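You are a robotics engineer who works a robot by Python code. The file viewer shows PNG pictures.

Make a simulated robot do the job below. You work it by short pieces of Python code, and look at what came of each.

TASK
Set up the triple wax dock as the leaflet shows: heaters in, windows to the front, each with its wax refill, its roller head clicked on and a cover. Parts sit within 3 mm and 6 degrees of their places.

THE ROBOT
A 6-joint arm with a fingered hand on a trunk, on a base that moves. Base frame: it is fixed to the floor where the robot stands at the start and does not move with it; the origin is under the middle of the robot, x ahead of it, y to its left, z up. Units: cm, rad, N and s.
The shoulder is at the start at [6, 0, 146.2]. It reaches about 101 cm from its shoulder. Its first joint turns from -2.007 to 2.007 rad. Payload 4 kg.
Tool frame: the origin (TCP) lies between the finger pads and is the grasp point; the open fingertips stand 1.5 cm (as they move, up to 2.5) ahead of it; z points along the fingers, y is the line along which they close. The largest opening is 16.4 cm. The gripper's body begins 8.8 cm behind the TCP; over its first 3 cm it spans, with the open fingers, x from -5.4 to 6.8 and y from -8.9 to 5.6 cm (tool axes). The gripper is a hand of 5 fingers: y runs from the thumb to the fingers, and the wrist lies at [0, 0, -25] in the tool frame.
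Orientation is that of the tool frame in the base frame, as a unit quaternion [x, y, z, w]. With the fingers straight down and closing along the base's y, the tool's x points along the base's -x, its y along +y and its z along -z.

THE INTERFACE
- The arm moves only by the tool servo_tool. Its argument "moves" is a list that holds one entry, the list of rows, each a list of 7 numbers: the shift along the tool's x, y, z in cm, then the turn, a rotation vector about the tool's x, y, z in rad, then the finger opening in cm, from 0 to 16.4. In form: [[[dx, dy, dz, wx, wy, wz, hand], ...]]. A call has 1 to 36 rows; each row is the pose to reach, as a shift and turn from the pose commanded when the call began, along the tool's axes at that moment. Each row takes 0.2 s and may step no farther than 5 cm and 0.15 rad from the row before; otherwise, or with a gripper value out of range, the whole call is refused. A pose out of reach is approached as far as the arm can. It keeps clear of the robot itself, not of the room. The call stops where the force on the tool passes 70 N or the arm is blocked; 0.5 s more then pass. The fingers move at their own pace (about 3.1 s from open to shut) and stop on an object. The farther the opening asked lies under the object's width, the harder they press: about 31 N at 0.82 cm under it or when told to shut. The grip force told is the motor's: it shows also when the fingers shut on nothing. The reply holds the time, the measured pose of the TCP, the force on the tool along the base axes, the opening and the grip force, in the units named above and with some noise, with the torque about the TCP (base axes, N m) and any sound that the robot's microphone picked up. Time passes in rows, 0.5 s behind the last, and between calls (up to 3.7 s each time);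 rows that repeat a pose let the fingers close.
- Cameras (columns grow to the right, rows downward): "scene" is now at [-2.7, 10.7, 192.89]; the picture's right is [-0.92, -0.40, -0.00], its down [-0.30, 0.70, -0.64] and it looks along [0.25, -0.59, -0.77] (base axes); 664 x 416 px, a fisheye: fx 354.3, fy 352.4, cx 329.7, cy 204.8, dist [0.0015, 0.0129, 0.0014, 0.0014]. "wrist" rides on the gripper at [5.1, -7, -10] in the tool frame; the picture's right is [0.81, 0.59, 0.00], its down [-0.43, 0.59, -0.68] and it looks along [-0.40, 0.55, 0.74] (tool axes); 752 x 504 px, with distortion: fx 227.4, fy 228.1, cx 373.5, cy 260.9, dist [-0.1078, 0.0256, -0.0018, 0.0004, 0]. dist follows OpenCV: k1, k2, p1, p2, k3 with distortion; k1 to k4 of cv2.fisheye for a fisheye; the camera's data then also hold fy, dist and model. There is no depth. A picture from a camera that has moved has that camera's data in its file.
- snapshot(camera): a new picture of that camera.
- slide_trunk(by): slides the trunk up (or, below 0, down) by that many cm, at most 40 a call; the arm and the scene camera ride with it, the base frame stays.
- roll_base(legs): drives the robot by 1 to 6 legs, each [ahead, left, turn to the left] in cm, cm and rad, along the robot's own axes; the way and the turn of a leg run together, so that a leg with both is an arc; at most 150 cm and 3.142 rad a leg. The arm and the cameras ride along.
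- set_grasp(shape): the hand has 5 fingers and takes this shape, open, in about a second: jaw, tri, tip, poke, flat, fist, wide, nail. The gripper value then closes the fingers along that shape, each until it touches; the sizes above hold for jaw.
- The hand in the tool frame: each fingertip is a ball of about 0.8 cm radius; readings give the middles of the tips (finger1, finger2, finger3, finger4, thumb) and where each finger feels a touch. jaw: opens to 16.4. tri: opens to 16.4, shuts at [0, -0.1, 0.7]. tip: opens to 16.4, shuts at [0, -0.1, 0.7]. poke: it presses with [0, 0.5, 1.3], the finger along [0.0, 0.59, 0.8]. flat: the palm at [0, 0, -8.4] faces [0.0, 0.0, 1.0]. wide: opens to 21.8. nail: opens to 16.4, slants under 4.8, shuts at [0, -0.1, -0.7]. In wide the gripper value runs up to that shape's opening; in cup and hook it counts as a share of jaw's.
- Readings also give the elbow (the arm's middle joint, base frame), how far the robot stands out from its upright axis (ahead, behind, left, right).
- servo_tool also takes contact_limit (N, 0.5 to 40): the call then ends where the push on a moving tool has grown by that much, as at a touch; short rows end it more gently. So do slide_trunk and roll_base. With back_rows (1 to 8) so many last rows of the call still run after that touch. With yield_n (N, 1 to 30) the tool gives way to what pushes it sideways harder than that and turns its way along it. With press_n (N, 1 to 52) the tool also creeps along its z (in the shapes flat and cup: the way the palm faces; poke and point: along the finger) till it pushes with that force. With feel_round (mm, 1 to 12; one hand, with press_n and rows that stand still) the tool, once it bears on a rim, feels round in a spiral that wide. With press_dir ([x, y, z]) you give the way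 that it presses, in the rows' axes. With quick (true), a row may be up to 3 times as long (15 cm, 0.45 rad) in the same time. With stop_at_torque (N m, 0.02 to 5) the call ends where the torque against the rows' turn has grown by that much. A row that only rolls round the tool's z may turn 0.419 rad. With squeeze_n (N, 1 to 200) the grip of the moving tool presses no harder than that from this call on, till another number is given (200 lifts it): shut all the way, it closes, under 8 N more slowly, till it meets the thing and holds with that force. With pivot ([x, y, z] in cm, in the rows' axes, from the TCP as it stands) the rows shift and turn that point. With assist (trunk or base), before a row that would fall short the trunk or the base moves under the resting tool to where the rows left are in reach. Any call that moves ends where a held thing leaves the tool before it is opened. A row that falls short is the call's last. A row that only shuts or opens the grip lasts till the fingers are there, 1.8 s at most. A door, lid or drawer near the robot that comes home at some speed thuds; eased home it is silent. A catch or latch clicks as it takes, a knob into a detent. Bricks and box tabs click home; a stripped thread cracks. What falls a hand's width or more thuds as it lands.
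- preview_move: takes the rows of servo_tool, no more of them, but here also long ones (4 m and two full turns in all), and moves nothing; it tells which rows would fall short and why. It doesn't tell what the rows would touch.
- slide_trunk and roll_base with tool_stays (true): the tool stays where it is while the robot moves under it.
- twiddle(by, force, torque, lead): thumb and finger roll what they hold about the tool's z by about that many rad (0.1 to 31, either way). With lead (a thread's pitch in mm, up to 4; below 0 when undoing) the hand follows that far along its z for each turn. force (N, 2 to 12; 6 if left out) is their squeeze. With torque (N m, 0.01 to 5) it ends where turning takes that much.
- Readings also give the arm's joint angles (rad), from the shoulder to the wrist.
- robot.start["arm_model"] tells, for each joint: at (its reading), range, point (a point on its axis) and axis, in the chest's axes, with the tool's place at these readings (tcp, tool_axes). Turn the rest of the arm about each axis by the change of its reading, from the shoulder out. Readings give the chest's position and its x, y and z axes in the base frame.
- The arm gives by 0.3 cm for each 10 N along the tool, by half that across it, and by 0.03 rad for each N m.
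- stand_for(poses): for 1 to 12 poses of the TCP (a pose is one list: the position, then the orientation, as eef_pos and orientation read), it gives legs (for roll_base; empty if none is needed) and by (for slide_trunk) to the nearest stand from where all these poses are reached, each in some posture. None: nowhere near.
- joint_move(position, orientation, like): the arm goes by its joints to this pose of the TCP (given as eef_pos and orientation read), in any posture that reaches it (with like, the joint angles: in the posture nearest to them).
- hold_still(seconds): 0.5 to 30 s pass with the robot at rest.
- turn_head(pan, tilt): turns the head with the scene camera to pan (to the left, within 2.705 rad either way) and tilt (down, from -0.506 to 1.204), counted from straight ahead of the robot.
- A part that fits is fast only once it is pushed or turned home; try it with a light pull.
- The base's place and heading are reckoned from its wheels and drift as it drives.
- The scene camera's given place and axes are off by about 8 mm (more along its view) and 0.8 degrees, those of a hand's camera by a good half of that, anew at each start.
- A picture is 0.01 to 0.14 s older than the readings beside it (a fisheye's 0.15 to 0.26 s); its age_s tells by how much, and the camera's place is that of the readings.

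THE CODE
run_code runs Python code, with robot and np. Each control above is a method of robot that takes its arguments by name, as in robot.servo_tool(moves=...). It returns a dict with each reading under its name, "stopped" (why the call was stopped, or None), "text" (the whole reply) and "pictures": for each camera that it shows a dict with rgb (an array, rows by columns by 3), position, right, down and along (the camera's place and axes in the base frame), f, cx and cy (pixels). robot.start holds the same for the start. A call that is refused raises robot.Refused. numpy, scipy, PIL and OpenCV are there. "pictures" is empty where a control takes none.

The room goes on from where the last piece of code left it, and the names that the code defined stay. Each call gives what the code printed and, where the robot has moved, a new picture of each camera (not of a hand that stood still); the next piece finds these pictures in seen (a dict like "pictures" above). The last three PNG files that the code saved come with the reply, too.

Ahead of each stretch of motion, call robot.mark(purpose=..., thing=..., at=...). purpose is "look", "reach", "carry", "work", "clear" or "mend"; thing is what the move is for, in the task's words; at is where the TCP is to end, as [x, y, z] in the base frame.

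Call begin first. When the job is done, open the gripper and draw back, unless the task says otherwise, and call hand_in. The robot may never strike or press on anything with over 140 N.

Request:
begin()

```text
The code runs in /workdir/runs/start0.
time: 0.0
eef_pos: [11.4, -44.55, 119.16]
orientation: [0.001, 1.0, 0.0, -0.001]
force: [-0.5, -0.5, -0.3]
wrist_torque: [-0.01, 0.01, 0.06]
width: 16.41
finger_force: 0.0
shape: jaw
fingertips: [[8.54, -2.72, 0.68], [5.32, 7.33, 0.69], [-5.3, 7.22, 0.66], [-8.54, -2.88, 0.74], [-0.02, -8.97, 0.73]]
joint angles: [1.447, 0.469, 0.0, 2.091, -0.007, 0.579, -3.011]
elbow: [8.47, -19.16, 175.89]
trunk travel left (down, up): [-99.0, 0.0]
robot x, y, heading: [0.05, 0.14, -0.001]
stands out: [30.8, 30.8, 30.8, 54.5]
chest position: [-0.01, -0.05, 146.13]
chest axes: [[1.0, 0.0, 0.0001], [0.0, 1.0, 0.0009], [-0.0001, -0.0009, 1.0]]
head pan, tilt: [-1.162, 0.874]
at 0 s; pictures: scene, wrist
```

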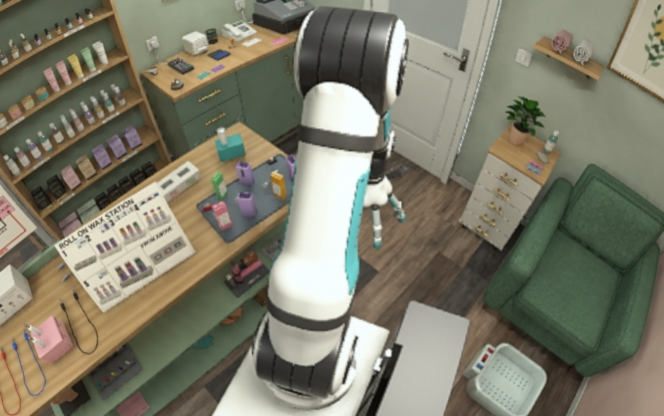

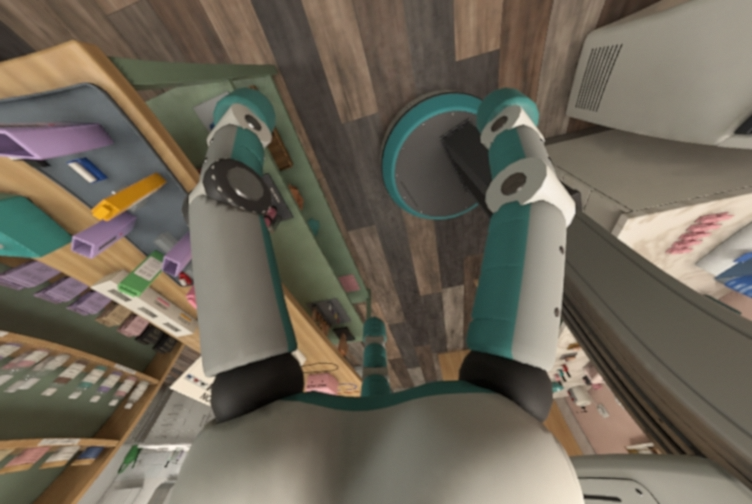

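```python
import numpy as np, cv2
from PIL import Image
s=robot.start
for k,v in s.items():
    if k not in('pictures',): print(k, v)
for c,p in s['pictures'].items():
    print(c,{k:(v if k!='rgb' else v.shape) for k,v in p.items()})
im=s['pictures']['scene']['rgb']
Image.fromarray(im[110:330,40:330]).resize((1450,1100),Image.LANCZOS).save('a.png')
Image.fromarray(s['pictures']['wrist']['rgb'][40:400,0:300]).resize((1200,1440),Image.LANCZOS).save('b.png')
```

```text
stopped None
text time: 0.0
eef_pos: [11.4, -44.55, 119.16]
orientation: [0.001, 1.0, 0.0, -0.001]
force: [-0.5, -0.5, -0.3]
wrist_torque: [-0.01, 0.01, 0.06]
width: 16.41
finger_force: 0.0
shape: jaw
fingertips: [[8.54, -2.72, 0.68], [5.32, 7.33, 0.69], [-5.3, 7.22, 0.66], [-8.54, -2.88, 0.74], [-0.02, -8.97, 0.73]]
joint angles: [1.447, 0.469, 0.0, 2.091, -0.007, 0.579, -3.011]
elbow: [8.47, -19.16, 175.89]
trunk travel left (down, up): [-99.0, 0.0]
robot x, y, heading: [0.05, 0.14, -0.001]
stands out: [30.8, 30.8, 30.8, 54.5]
chest position: [-0.01, -0.05, 146.13]
chest axes: [[1.0, 0.0, 0.0001], [0.0, 1.0, 0.0009], [-0.0001, -0.0009, 1.0]]
head pan, tilt: [-1.162, 0.874]
time 0.0
eef_pos [11.4, -44.55, 119.16]
orientation [0.001, 1.0, 0.0, -0.001]
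force [-0.5, -0.5, -0.3]
wrist_torque [-0.01, 0.01, 0.06]
width 16.41
finger_force 0.0
shape jaw
fingertips [[8.54, -2.72, 0.68], [5.32, 7.33, 0.69], [-5.3, 7.22, 0.66], [-8.54, -2.88, 0.74], [-0.02, -8.97, 0.73]]
joint angles [1.447, 0.469, 0.0, 2.091, -0.007, 0.579, -3.011]
elbow [8.47, -19.16, 175.89]
trunk travel left (down, up) [-99.0, 0.0]
robot x, y, heading [0.05, 0.14, -0.001]
stands out [30.8, 30.8, 30.8, 54.5]
chest position [-0.01, -0.05, 146.13]
chest axes [[1.0, 0.0, 0.0001], [0.0, 1.0, 0.0009], [-0.0001, -0.0009, 1.0]]
head pan, tilt [-1.162, 0.874]
arm_model {'at': [1.44635, 0.46984, 0.0, 2.0916, -0.00646, 0.58015, -3.00999], 'range': [[-1.95477, 1.95477], [-0.31416, 2.70526], [0.0, 0.0], [0.03491, 2.56563], [-2.86234, 2.86234], [-1.41372, 1.41372], [-3.00197, 3.00197]], 'point': [[6.02, 0.13, -9.97], [6.02, 0.13, 0.03], [6.61, -4.61, 9.47], [8.44, -19.14, 29.74], [9.72, -29.41, 21.06], [11.58, -44.38, -1.92], [11.56, -44.39, -8.92]], 'axis': [[-0.0001, -0.0009, -1.0], [0.9923, 0.1241, -0.0002], [0.0, 0.0, 0.0], [0.9923, 0.1241, -0.0002], [0.0679, -0.5446, -0.8359], [0.9916, 0.1295, -0.0038], [-0.0037, -0.0013, -1.0]], 'slides': [False, False, False, False, False, False, False], 'tcp': [11.49, -44.42, -26.92], 'tool_axes': [[-1.0, 0.0018, 0.0037], [0.0018, 1.0, -0.0013], [-0.0037, -0.0013, -1.0]]}
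scene {'position': array([ -2.7 ,  10.7 , 192.89]), 'right': array([-9.176e-01, -3.974e-01, -5.000e-04]), 'down': array([-0.3049,  0.7048, -0.6405]), 'along': array([ 0.2549, -0.5876, -0.768 ]), 'f': 354.3, 'cx': 329.7, 'cy': 204.8, 'fy': 352.4, 'dist': array([0.0015, 0.0129, 0.0014, 0.0014]), 'model': 'fisheye', 'age_s': 0.223, 'rgb': (416, 664, 3)}
wrist {'position': array([  6.52, -51.62, 129.13]), 'right': array([-0.8086,  0.5884,  0.0039]), 'down': array([0.4355, 0.5938, 0.6766]), 'along': array([ 0.3958,  0.5488, -0.7364]), 'f': 227.4, 'cx': 373.5, 'cy': 260.9, 'fy': 228.1, 'dist': array([-0.1078,  0.0256, -0.0018,  0.0004,  0.    ]), 'model': 'radial', 'age_s': 0.039, 'rgb': (504, 752, 3)}
at 0 s; pictures: a.png, b.png
```

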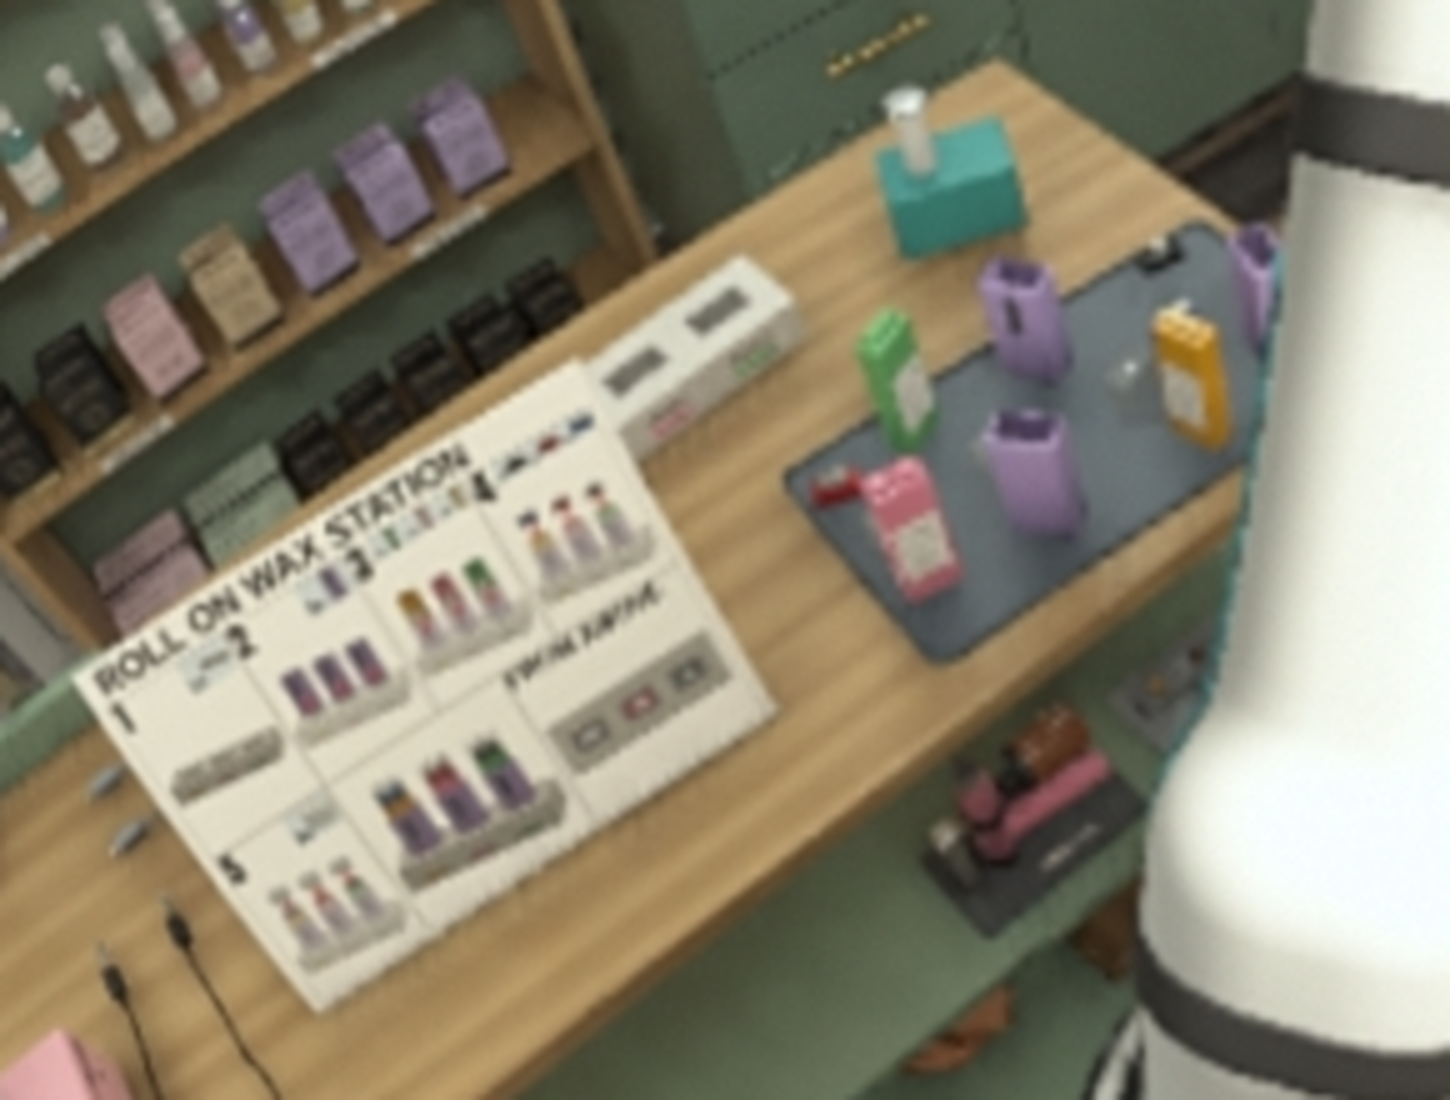

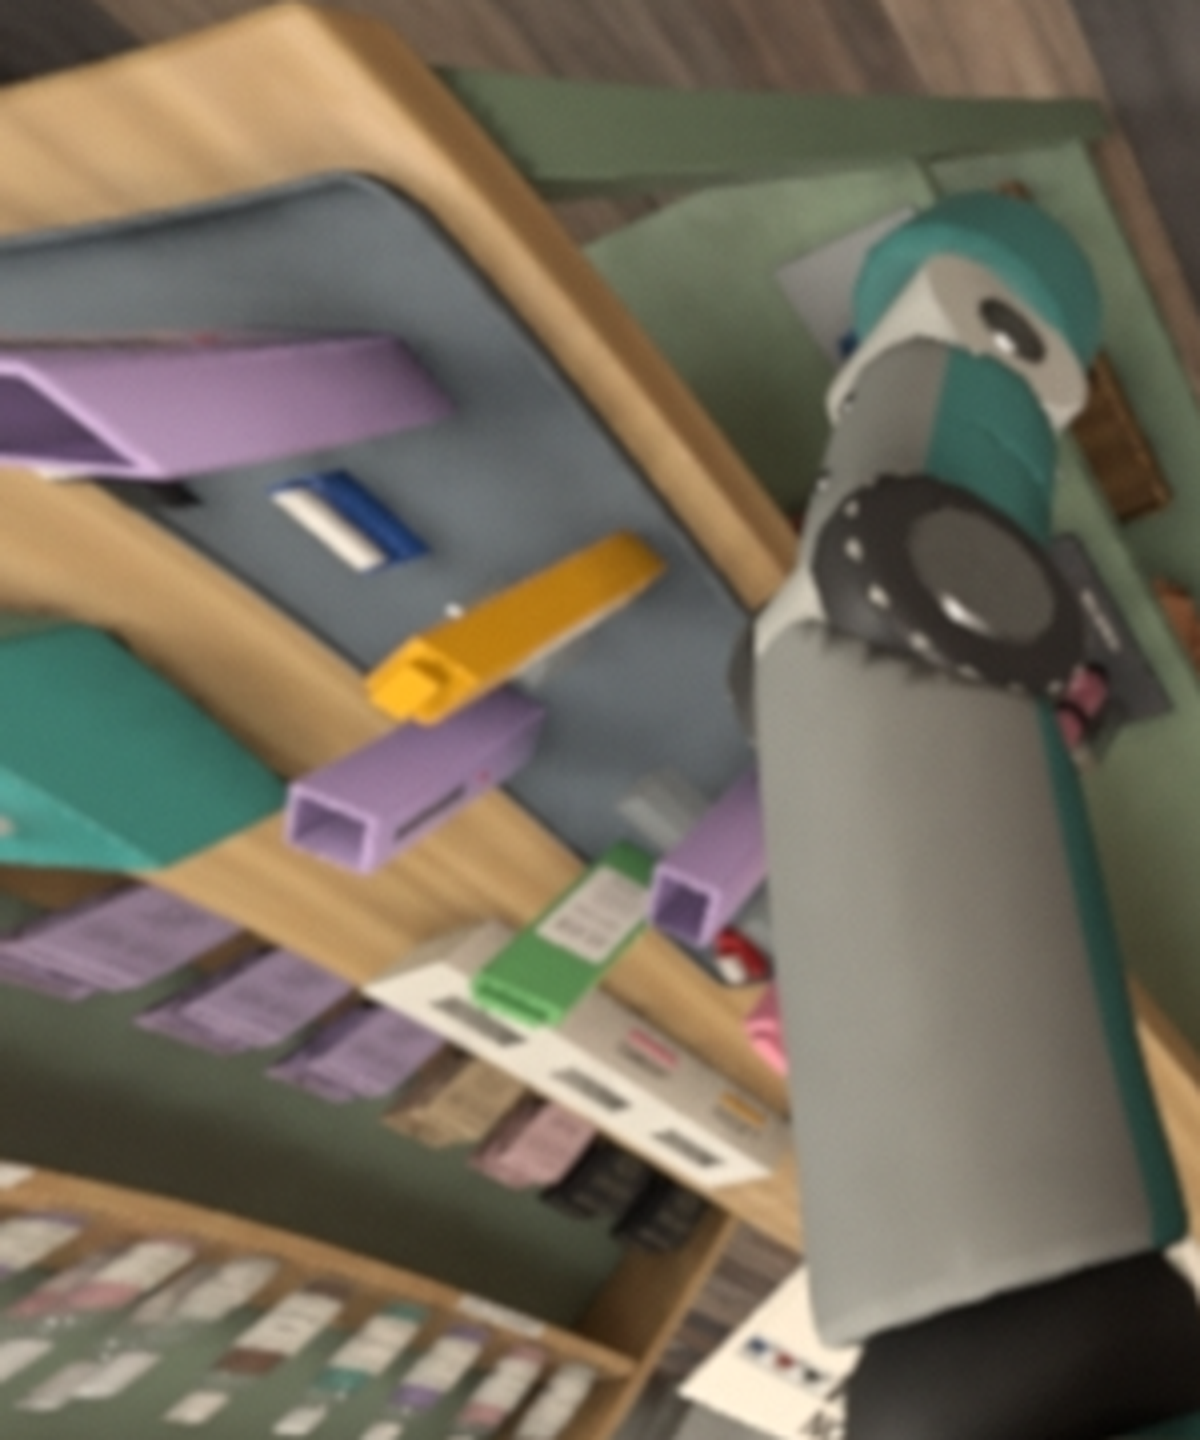

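```python
from scipy.spatial.transform import Rotation as Rot
from scipy.optimize import least_squares
def Kmat(p): return np.array([[p['f'],0,p['cx']],[0,p['fy'],p['cy']],[0,0,1.]])
def Rcam(p):
    M=np.array([p['right'],p['down'],p['along']],float).T
    U,S,Vt=np.linalg.svd(M); return U@Vt
def ray(p,uv):
    uv=np.array(uv,float).reshape(-1,1,2)
    if p['model']=='fisheye': n=cv2.fisheye.undistortPoints(uv,Kmat(p),np.array(p['dist'],float))
    else: n=cv2.undistortPointsIter(uv,Kmat(p),np.array(p['dist'],float),None,None,(cv2.TERM_CRITERIA_COUNT|cv2.TERM_CRITERIA_EPS,200,1e-10))
    n=n.reshape(-1,2); d=np.c_[n,np.ones(len(n))]@Rcam(p).T
    d/=np.linalg.norm(d,axis=1,keepdims=True)
    return d if len(d)>1 else d[0]
def proj(p,X):
    X=np.array(X,float); one=X.ndim==1
    c=(X.reshape(-1,3)-p['position'])@Rcam(p)
    d=p['dist']
    if p['model']=='fisheye':
        r=np.hypot(c[:,0],c[:,1]); th=np.arctan2(r,c[:,2])
        td=th*(1+d[0]*th**2+d[1]*th**4+d[2]*th**6+d[3]*th**8)
        x=c[:,0]/np.maximum(r,1e-9)*td; y=c[:,1]/np.maximum(r,1e-9)*td
    else:
        a=c[:,0]/c[:,2]; b=c[:,1]/c[:,2]; r2=a*a+b*b
        k=1+d[0]*r2+d[1]*r2**2+d[4]*r2**3
        x=a*k+2*d[2]*a*b+d[3]*(r2+2*a*a); y=b*k+d[2]*(r2+2*b*b)+2*d[3]*a*b
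    uv=np.c_[p['f']*x+p['cx'],p['fy']*y+p['cy']]
    return uv[0] if one else uv
def onz(p,uv,z):
    d=ray(p,uv); d2=np.atleast_2d(d)
    X=p['position']+d2*((z-p['position'][2])/d2[:,2])[:,None]
    return X[0] if d.ndim==1 else X
def tri(obs):
    A=np.zeros((3,3));b=np.zeros(3)
    for p,uv in obs:
        d=ray(p,uv);M=np.eye(3)-np.outer(d,d);A+=M;b+=M@p['position']
    X=np.linalg.solve(A,b)
    return X,[np.round(proj(p,X)-uv,1) for p,uv in obs]
def crop(p,x0,y0,x1,y1,s,name,grid=10):
    im=p['rgb'] if isinstance(p,dict) else p
    c=cv2.resize(im[y0:y1,x0:x1],None,fx=s,fy=s,interpolation=cv2.INTER_CUBIC)
    c=np.ascontiguousarray(c)
    if grid:
        for x in range((x0//grid+1)*grid,x1,grid):
            X=int((x-x0+.5)*s); cv2.line(c,(X,0),(X,8),(255,255,0),1)
            if x%(2*grid)==0: cv2.putText(c,str(x),(X-12,20),0,0.4,(255,255,0),1)
        for y in range((y0//grid+1)*grid,y1,grid):
            Y=int((y-y0+.5)*s); cv2.line(c,(0,Y),(8,Y),(255,255,0),1)
            if y%(2*grid)==0: cv2.putText(c,str(y),(10,Y+4),0,0.4,(255,255,0),1)
    if name: Image.fromarray(c).save(name)
    return c
np.set_printoptions(precision=2,suppress=True,linewidth=160)
S0=s['pictures']['scene'];W0=s['pictures']['wrist']
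def a(u,v): return (40+u/5-.5,110+v/5-.5)
def b(u,v): return (u/4-.5,40+v/4-.5)
for n,A,B in [('orange top',a(1183,322),b(410,690)),('heater mid top',a(1018,273),b(328,825)),('heater near top',a(1026,425),b(682,905)),('green top',a(886,335),b(518,1000)),('red head',a(835,485),b(738,960)),('dock corner',a(797,300),b(368,988)),('slot R',a(716,310),b(480,1020)),('slot M',a(636,369),b(590,1090))]:
    print(n,tri([(S0,A),(W0,B)]))
```

```text
orange top (array([ 51.46, -64.66, 100.57]), [array([0. , 2.5]), array([-9.3,  0.2])])
heater mid top (array([ 67.57, -65.99,  98.57]), [array([-0.1,  2.4]), array([-8.8,  0.6])])
heater near top (array([ 57.88, -52.56,  98.84]), [array([0.4, 2.5]), array([-5.3,  1.3])])
green top (array([ 72.68, -55.47,  99.9 ]), [array([0. , 1.9]), array([-4.4,  0.9])])
red head (array([ 75.26, -47.68,  89.5 ]), [array([0.3, 1.6]), array([-2.6,  0.7])])
dock corner (array([ 87.89, -61.24,  94.98]), [array([ 0.2, -1.9]), array([ 5.2, -0.7])])
slot R (array([ 95.38, -57.48,  92.22]), [array([-0. ,  1.9]), array([-4.1,  0.9])])
slot M (array([ 97.51, -48.98,  92.55]), [array([0.1, 1.7]), array([-2.8,  0.8])])
at 0 s; pictures: none, as the robot has not moved
```

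```python
def topview(p,z,xr,yr,s,name,grid=10):
    # image up = +x, image left = +y
    xs=np.arange(xr[1],xr[0],-1/s); ys=np.arange(yr[1],yr[0],-1/s)
    X,Y=np.meshgrid(xs,ys,indexing='ij')
    P=np.c_[X.ravel(),Y.ravel(),np.full(X.size,z)]
    uv=proj(p,P).astype(np.float32)
    c=(P-p['position'])@Rcam(p)
    bad=(c[:,2]<=0.01)|((p['model']!='fisheye')&(np.hypot(c[:,0],c[:,1])/np.maximum(c[:,2],1e-6)>2.3))
    uv[bad]=-10
    im=cv2.remap(p['rgb'],uv[:,0].reshape(X.shape),uv[:,1].reshape(X.shape),cv2.INTER_CUBIC)
    im=np.ascontiguousarray(im)
    if grid:
        for x in np.arange(np.ceil(xr[0]/grid)*grid,xr[1],grid):
            r=int((xr[1]-x)*s); cv2.line(im,(0,r),(14,r),(255,255,0),1); cv2.putText(im,'%g'%x,(16,r+4),0,0.45,(255,255,0),1)
            for y in np.arange(np.ceil(yr[0]/grid)*grid,yr[1],grid):
                cv2.circle(im,(int((yr[1]-y)*s),r),1,(255,255,0),-1)
        for y in np.arange(np.ceil(yr[0]/grid)*grid,yr[1],grid):
            c_=int((yr[1]-y)*s); cv2.line(im,(c_,0),(c_,14),(255,255,0),1); cv2.putText(im,'%g'%y,(c_-12,28),0,0.45,(255,255,0),1)
    if name: Image.fromarray(im).save(name)
    return im
topview(S0,88,(0,130),(-110,50),8,'a.png')
topview(W0,88,(0,130),(-110,50),8,'b.png');
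```

```text
at 0 s; pictures: a.png, b.png
```

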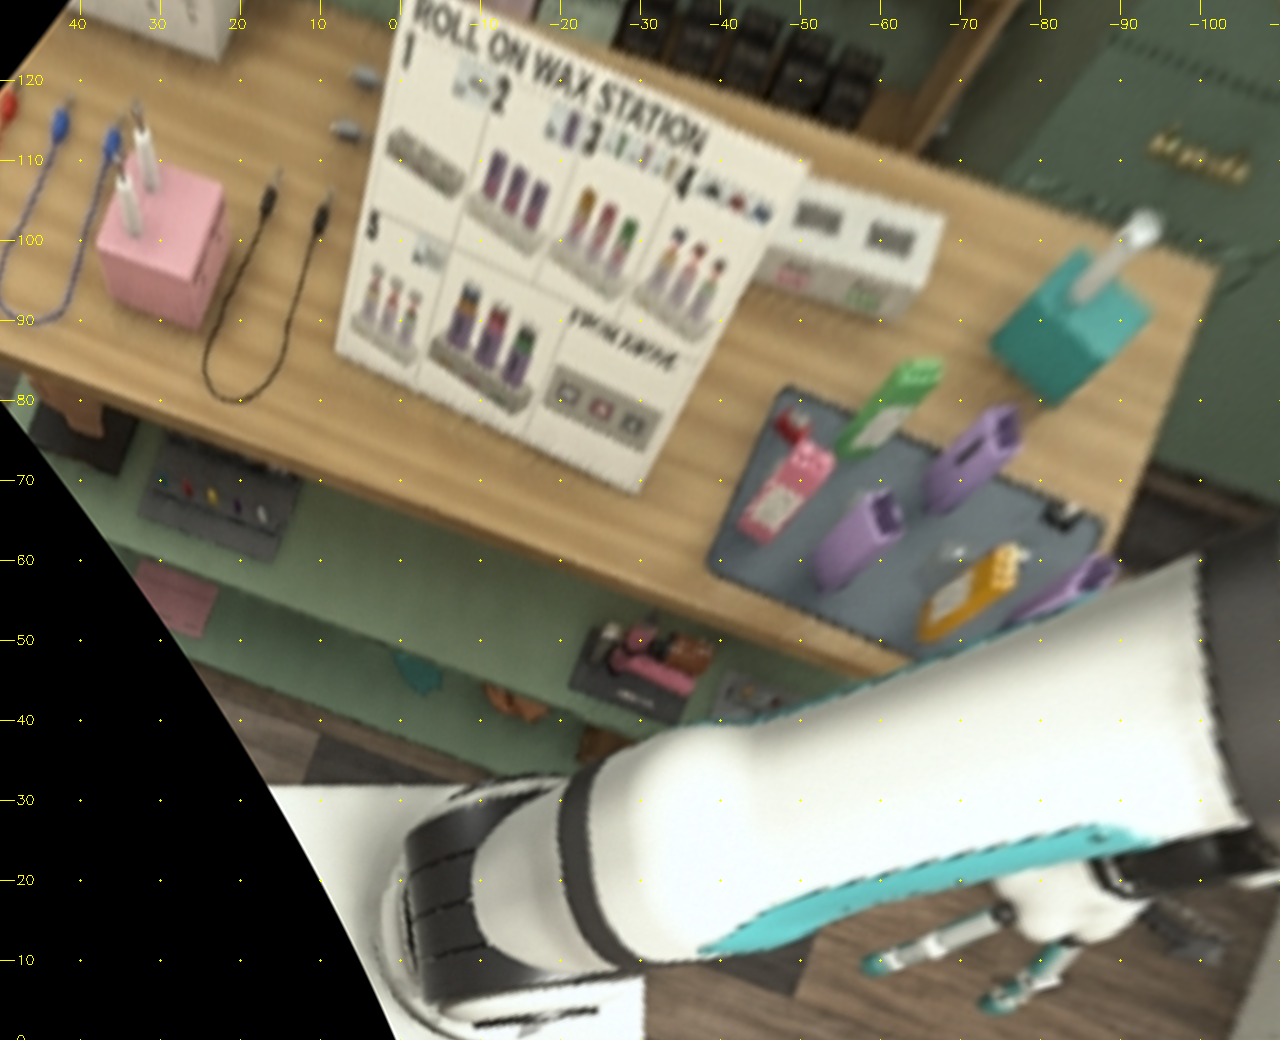

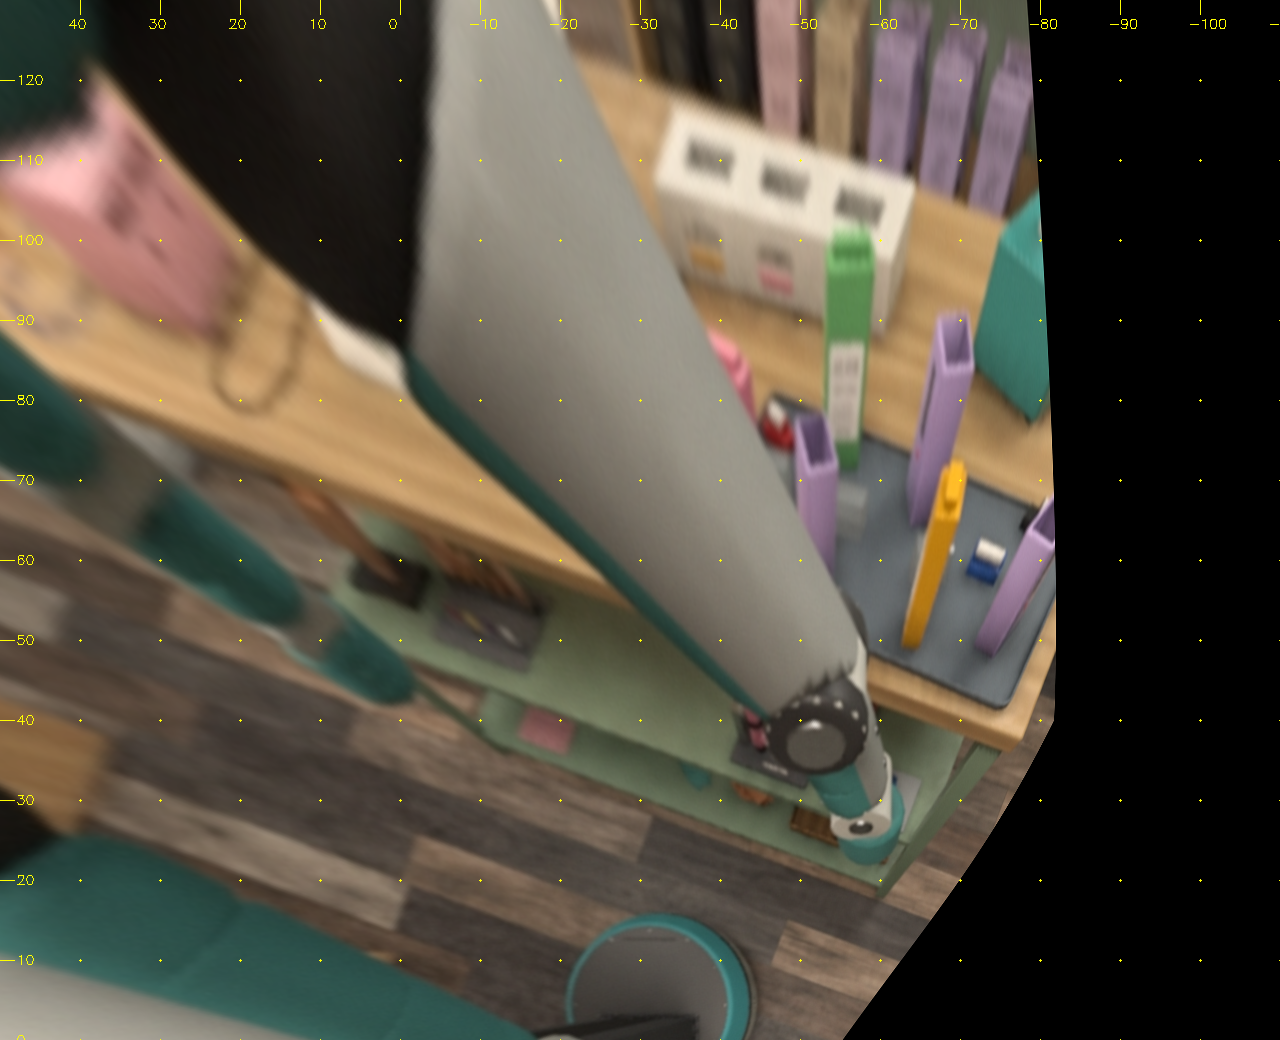

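```python
def avg(cam,n=6):
    ps=[robot.snapshot(camera=cam)['pictures'][cam] for i in range(n)]
    p=dict(ps[0]); p['rgb']=np.clip(np.mean([q['rgb'].astype(float) for q in ps],0)+.5,0,255).astype(np.uint8)
    for k in('position','right','down','along'): p[k]=np.mean([q[k] for q in ps],0)
    p['sd']=np.std([q['position'] for q in ps],0)
    return p
r=robot.snapshot(camera='scene'); print(r.keys()); print(r['text'])
S0=avg('scene');W0=avg('wrist'); print(S0['sd'],W0['sd'])
crop(W0,0,20,420,420,3,'b.png',20)
crop(S0,40,160,210,320,8,'a.png');
```

```text
dict_keys(['stopped', 'text', 'taken', 'pictures'])
taken
[0. 0. 0.] [0. 0. 0.]
at 0 s; pictures: b.png, a.png
```

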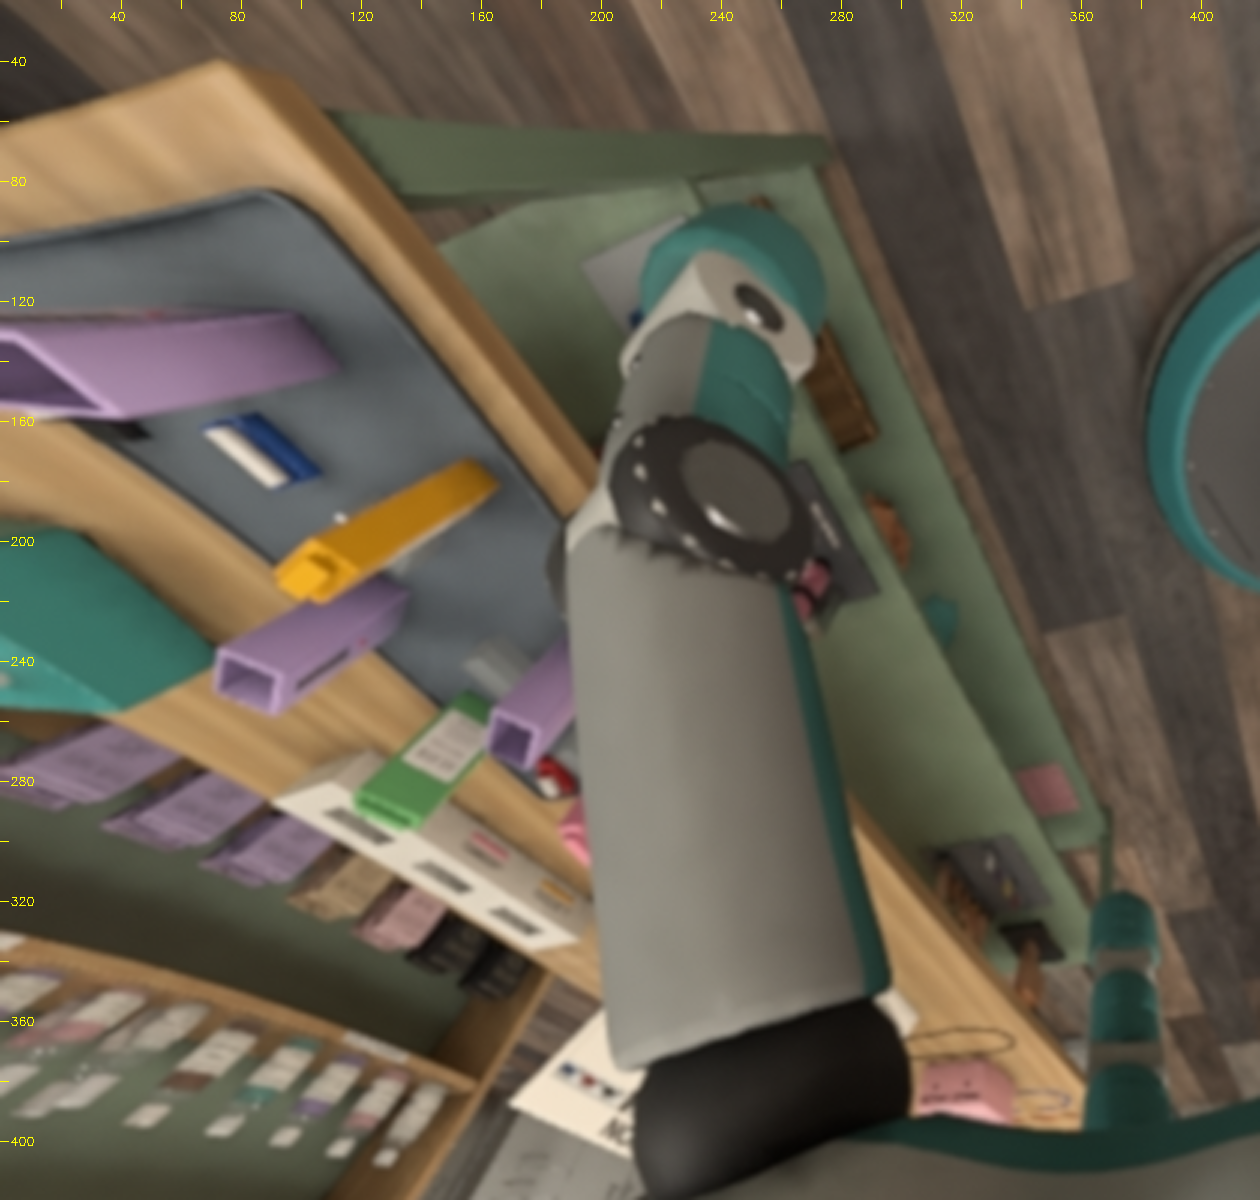

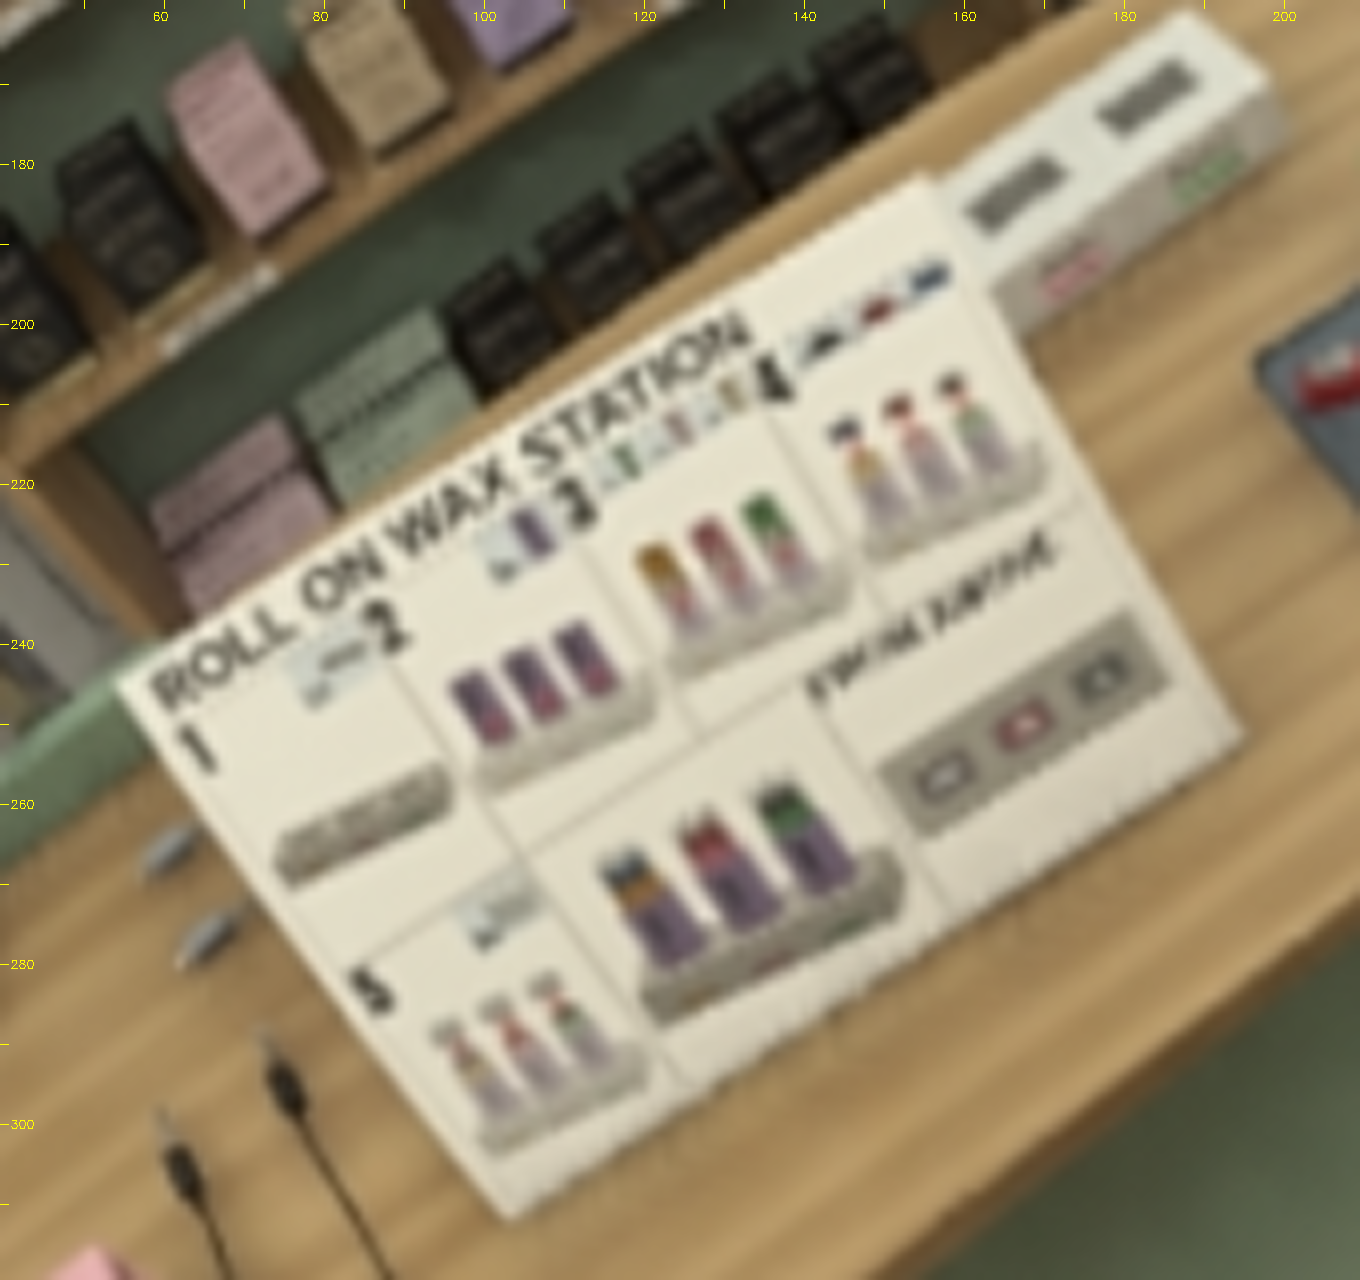

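```python
f1=onz(W0,(277,70),0); f2=onz(W0,(370,289),0); print('feet',f1,f2,np.degrees(np.arctan2(*(f2-f1)[:2])))
for z in (86,88,90): print(z,onz(W0,[(73,40),(188,190),(293,312),(360,390)],z), onz(S0,[(149,319),(210,270),(103,360)],z))
print('leaflet top right',tri([(S0,(155,181)),(W0,(170,387))]))
print('leaflet bottom',onz(S0,[(195,251),(103,312)],88))
print('mat corner',tri([(S0,(196.5,205)),(W0,(182,286))]))
print('dock bottom corner',tri([(S0,(201,175)),(W0,(121,270))]))
print('teal',tri([(S0,a(903,258)),(W0,(71,238))]))
```

```text
feet [ 42.19 -76.74   0.  ] [97.9  69.63  0.  ] 20.838680606903445
86 [[ 39.33 -79.    86.  ]
 [ 49.54 -59.17  86.  ]
 [ 64.8  -16.69  86.  ]
 [ 95.92  58.14  86.  ]] [[ 69.21   0.43  86.  ]
 [ 59.78 -26.33  86.  ]
 [ 75.73  22.18  86.  ]]
88 [[ 37.8  -77.73  88.  ]
 [ 47.55 -58.82  88.  ]
 [ 62.09 -18.31  88.  ]
 [ 91.77  53.05  88.  ]] [[ 67.86   0.62  88.  ]
 [ 58.61 -25.64  88.  ]
 [ 74.26  21.96  88.  ]]
90 [[ 36.28 -76.46  90.  ]
 [ 45.55 -58.47  90.  ]
 [ 59.39 -19.93  90.  ]
 [ 87.63  47.96  90.  ]] [[ 66.51   0.81  90.  ]
 [ 57.45 -24.94  90.  ]
 [ 72.79  21.75  90.  ]]
leaflet top right (array([ 81.5 , -35.44, 113.38]), [array([0.1, 2.4]), array([-4. ,  1.9])])
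leaflet bottom [[ 68.5  -29.74  88.  ]
 [ 86.22   8.18  88.  ]]
mat corner (array([ 80.06, -46.81,  88.91]), [array([0.3, 1.9]), array([-2.9,  0.9])])
dock bottom corner (array([ 88.79, -61.15,  88.92]), [array([0. , 2.2]), array([-4.7,  0.8])])
teal (array([ 86.89, -72.68,  87.85]), [array([-0.1,  1.8]), array([-6.2,  0.2])])
at 0 s; pictures: none, as the robot has not moved
```

```python
th=-0.363
nv=np.array([np.cos(th),np.sin(th),0]); lv=np.array([-np.sin(th),np.cos(th),0])
tgt=32*nv-14*lv
V=np.array([[np.sin(th)/th,-(1-np.cos(th))/th],[(1-np.cos(th))/th,np.sin(th)/th]])
leg=np.linalg.solve(V,tgt[:2]-[0.05,0.14]); print(tgt,leg)
robot.mark(purpose='reach',thing='heaters on the mat',at=(tgt+11.4*nv-44.6*lv+[0,0,119.2]).tolist())
r=robot.roll_base(legs=[[float(leg[0]),float(leg[1]),th]]); print(r['text'])
robot.mark(purpose='look',thing='leaflet, dock and parts',at=r['eef_pos'])
r=robot.turn_head(pan=-0.25,tilt=0.92); print(r['text'])
```

```text
[ 24.94 -24.45   0.  ] [ 29.08 -19.8 ]
time: 2.4
eef_pos: [19.37, -70.16, 119.22]
orientation: [0.183, 0.983, 0.001, -0.001]
force: [0.1, 0.4, -0.3]
wrist_torque: [-0.02, -0.03, 0.01]
width: 16.41
finger_force: 0.1
shape: jaw
fingertips: [[8.54, -2.72, 0.68], [5.32, 7.33, 0.69], [-5.3, 7.22, 0.66], [-8.54, -2.88, 0.74], [-0.02, -8.97, 0.73]]
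joint angles: [1.447, 0.468, 0.0, 2.094, -0.007, 0.581, -3.011]
elbow: [25.87, -45.59, 175.84]
trunk travel left (down, up): [-99.0, 0.0]
robot x, y, heading: [24.37, -24.39, -0.368]
stands out: [30.8, 33.3, 30.8, 54.4]
chest position: [24.66, -24.58, 146.24]
chest axes: [[0.9335, -0.3587, 0.0011], [0.3587, 0.9335, 0.0002], [-0.0011, 0.0002, 1.0]]
head pan, tilt: [-1.162, 0.874]
time: 4.0
eef_pos: [19.49, -70.49, 119.33]
orientation: [0.183, 0.983, 0.002, -0.002]
force: [0.2, 1.0, 1.3]
wrist_torque: [-0.01, 0.04, -0.01]
width: 16.41
finger_force: 0.0
shape: jaw
fingertips: [[8.54, -2.72, 0.68], [5.32, 7.33, 0.69], [-5.3, 7.22, 0.66], [-8.54, -2.88, 0.74], [-0.02, -8.97, 0.73]]
joint angles: [1.447, 0.469, 0.0, 2.091, -0.005, 0.581, -3.011]
elbow: [25.98, -45.59, 175.7]
trunk travel left (down, up): [-99.0, 0.0]
robot x, y, heading: [24.39, -24.41, -0.368]
stands out: [30.8, 33.3, 30.8, 54.5]
chest position: [24.65, -24.84, 146.25]
chest axes: [[0.9335, -0.3585, 0.0001], [0.3585, 0.9335, 0.0009], [-0.0004, -0.0008, 1.0]]
head pan, tilt: [-0.25, 0.92]
at 4 s; pictures: scene, wrist
```

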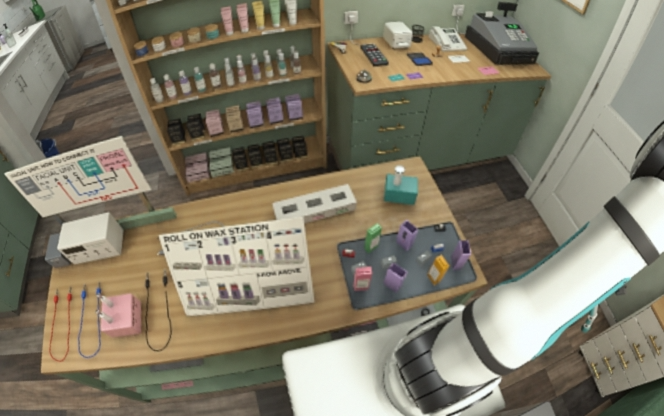

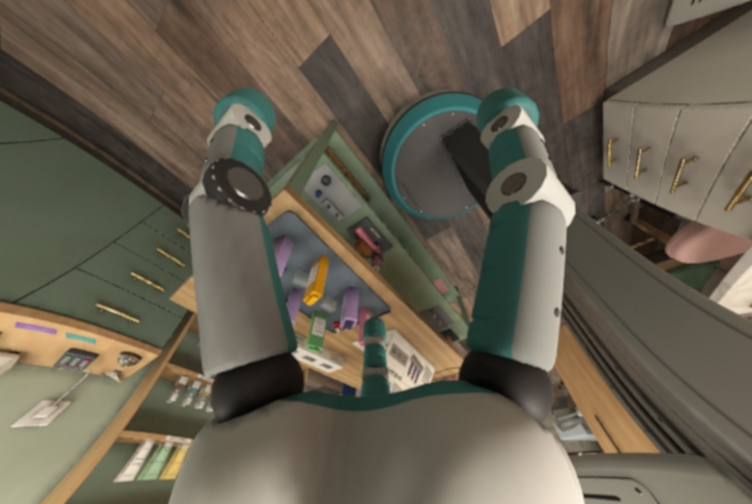

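```python
S1=avg('scene',10);W1=avg('wrist',6)
print(S1['position'],W1['position'])
crop(S1,330,205,485,315,9,'a.png')
crop(S1,155,180,365,320,7,'b.png')
crop(W1,255,200,445,400,7,'c.png');
```

```text
[ 32.38  -9.98 192.52] [ 12.5  -75.13 129.01]
at 4 s; pictures: a.png, b.png, c.png
```

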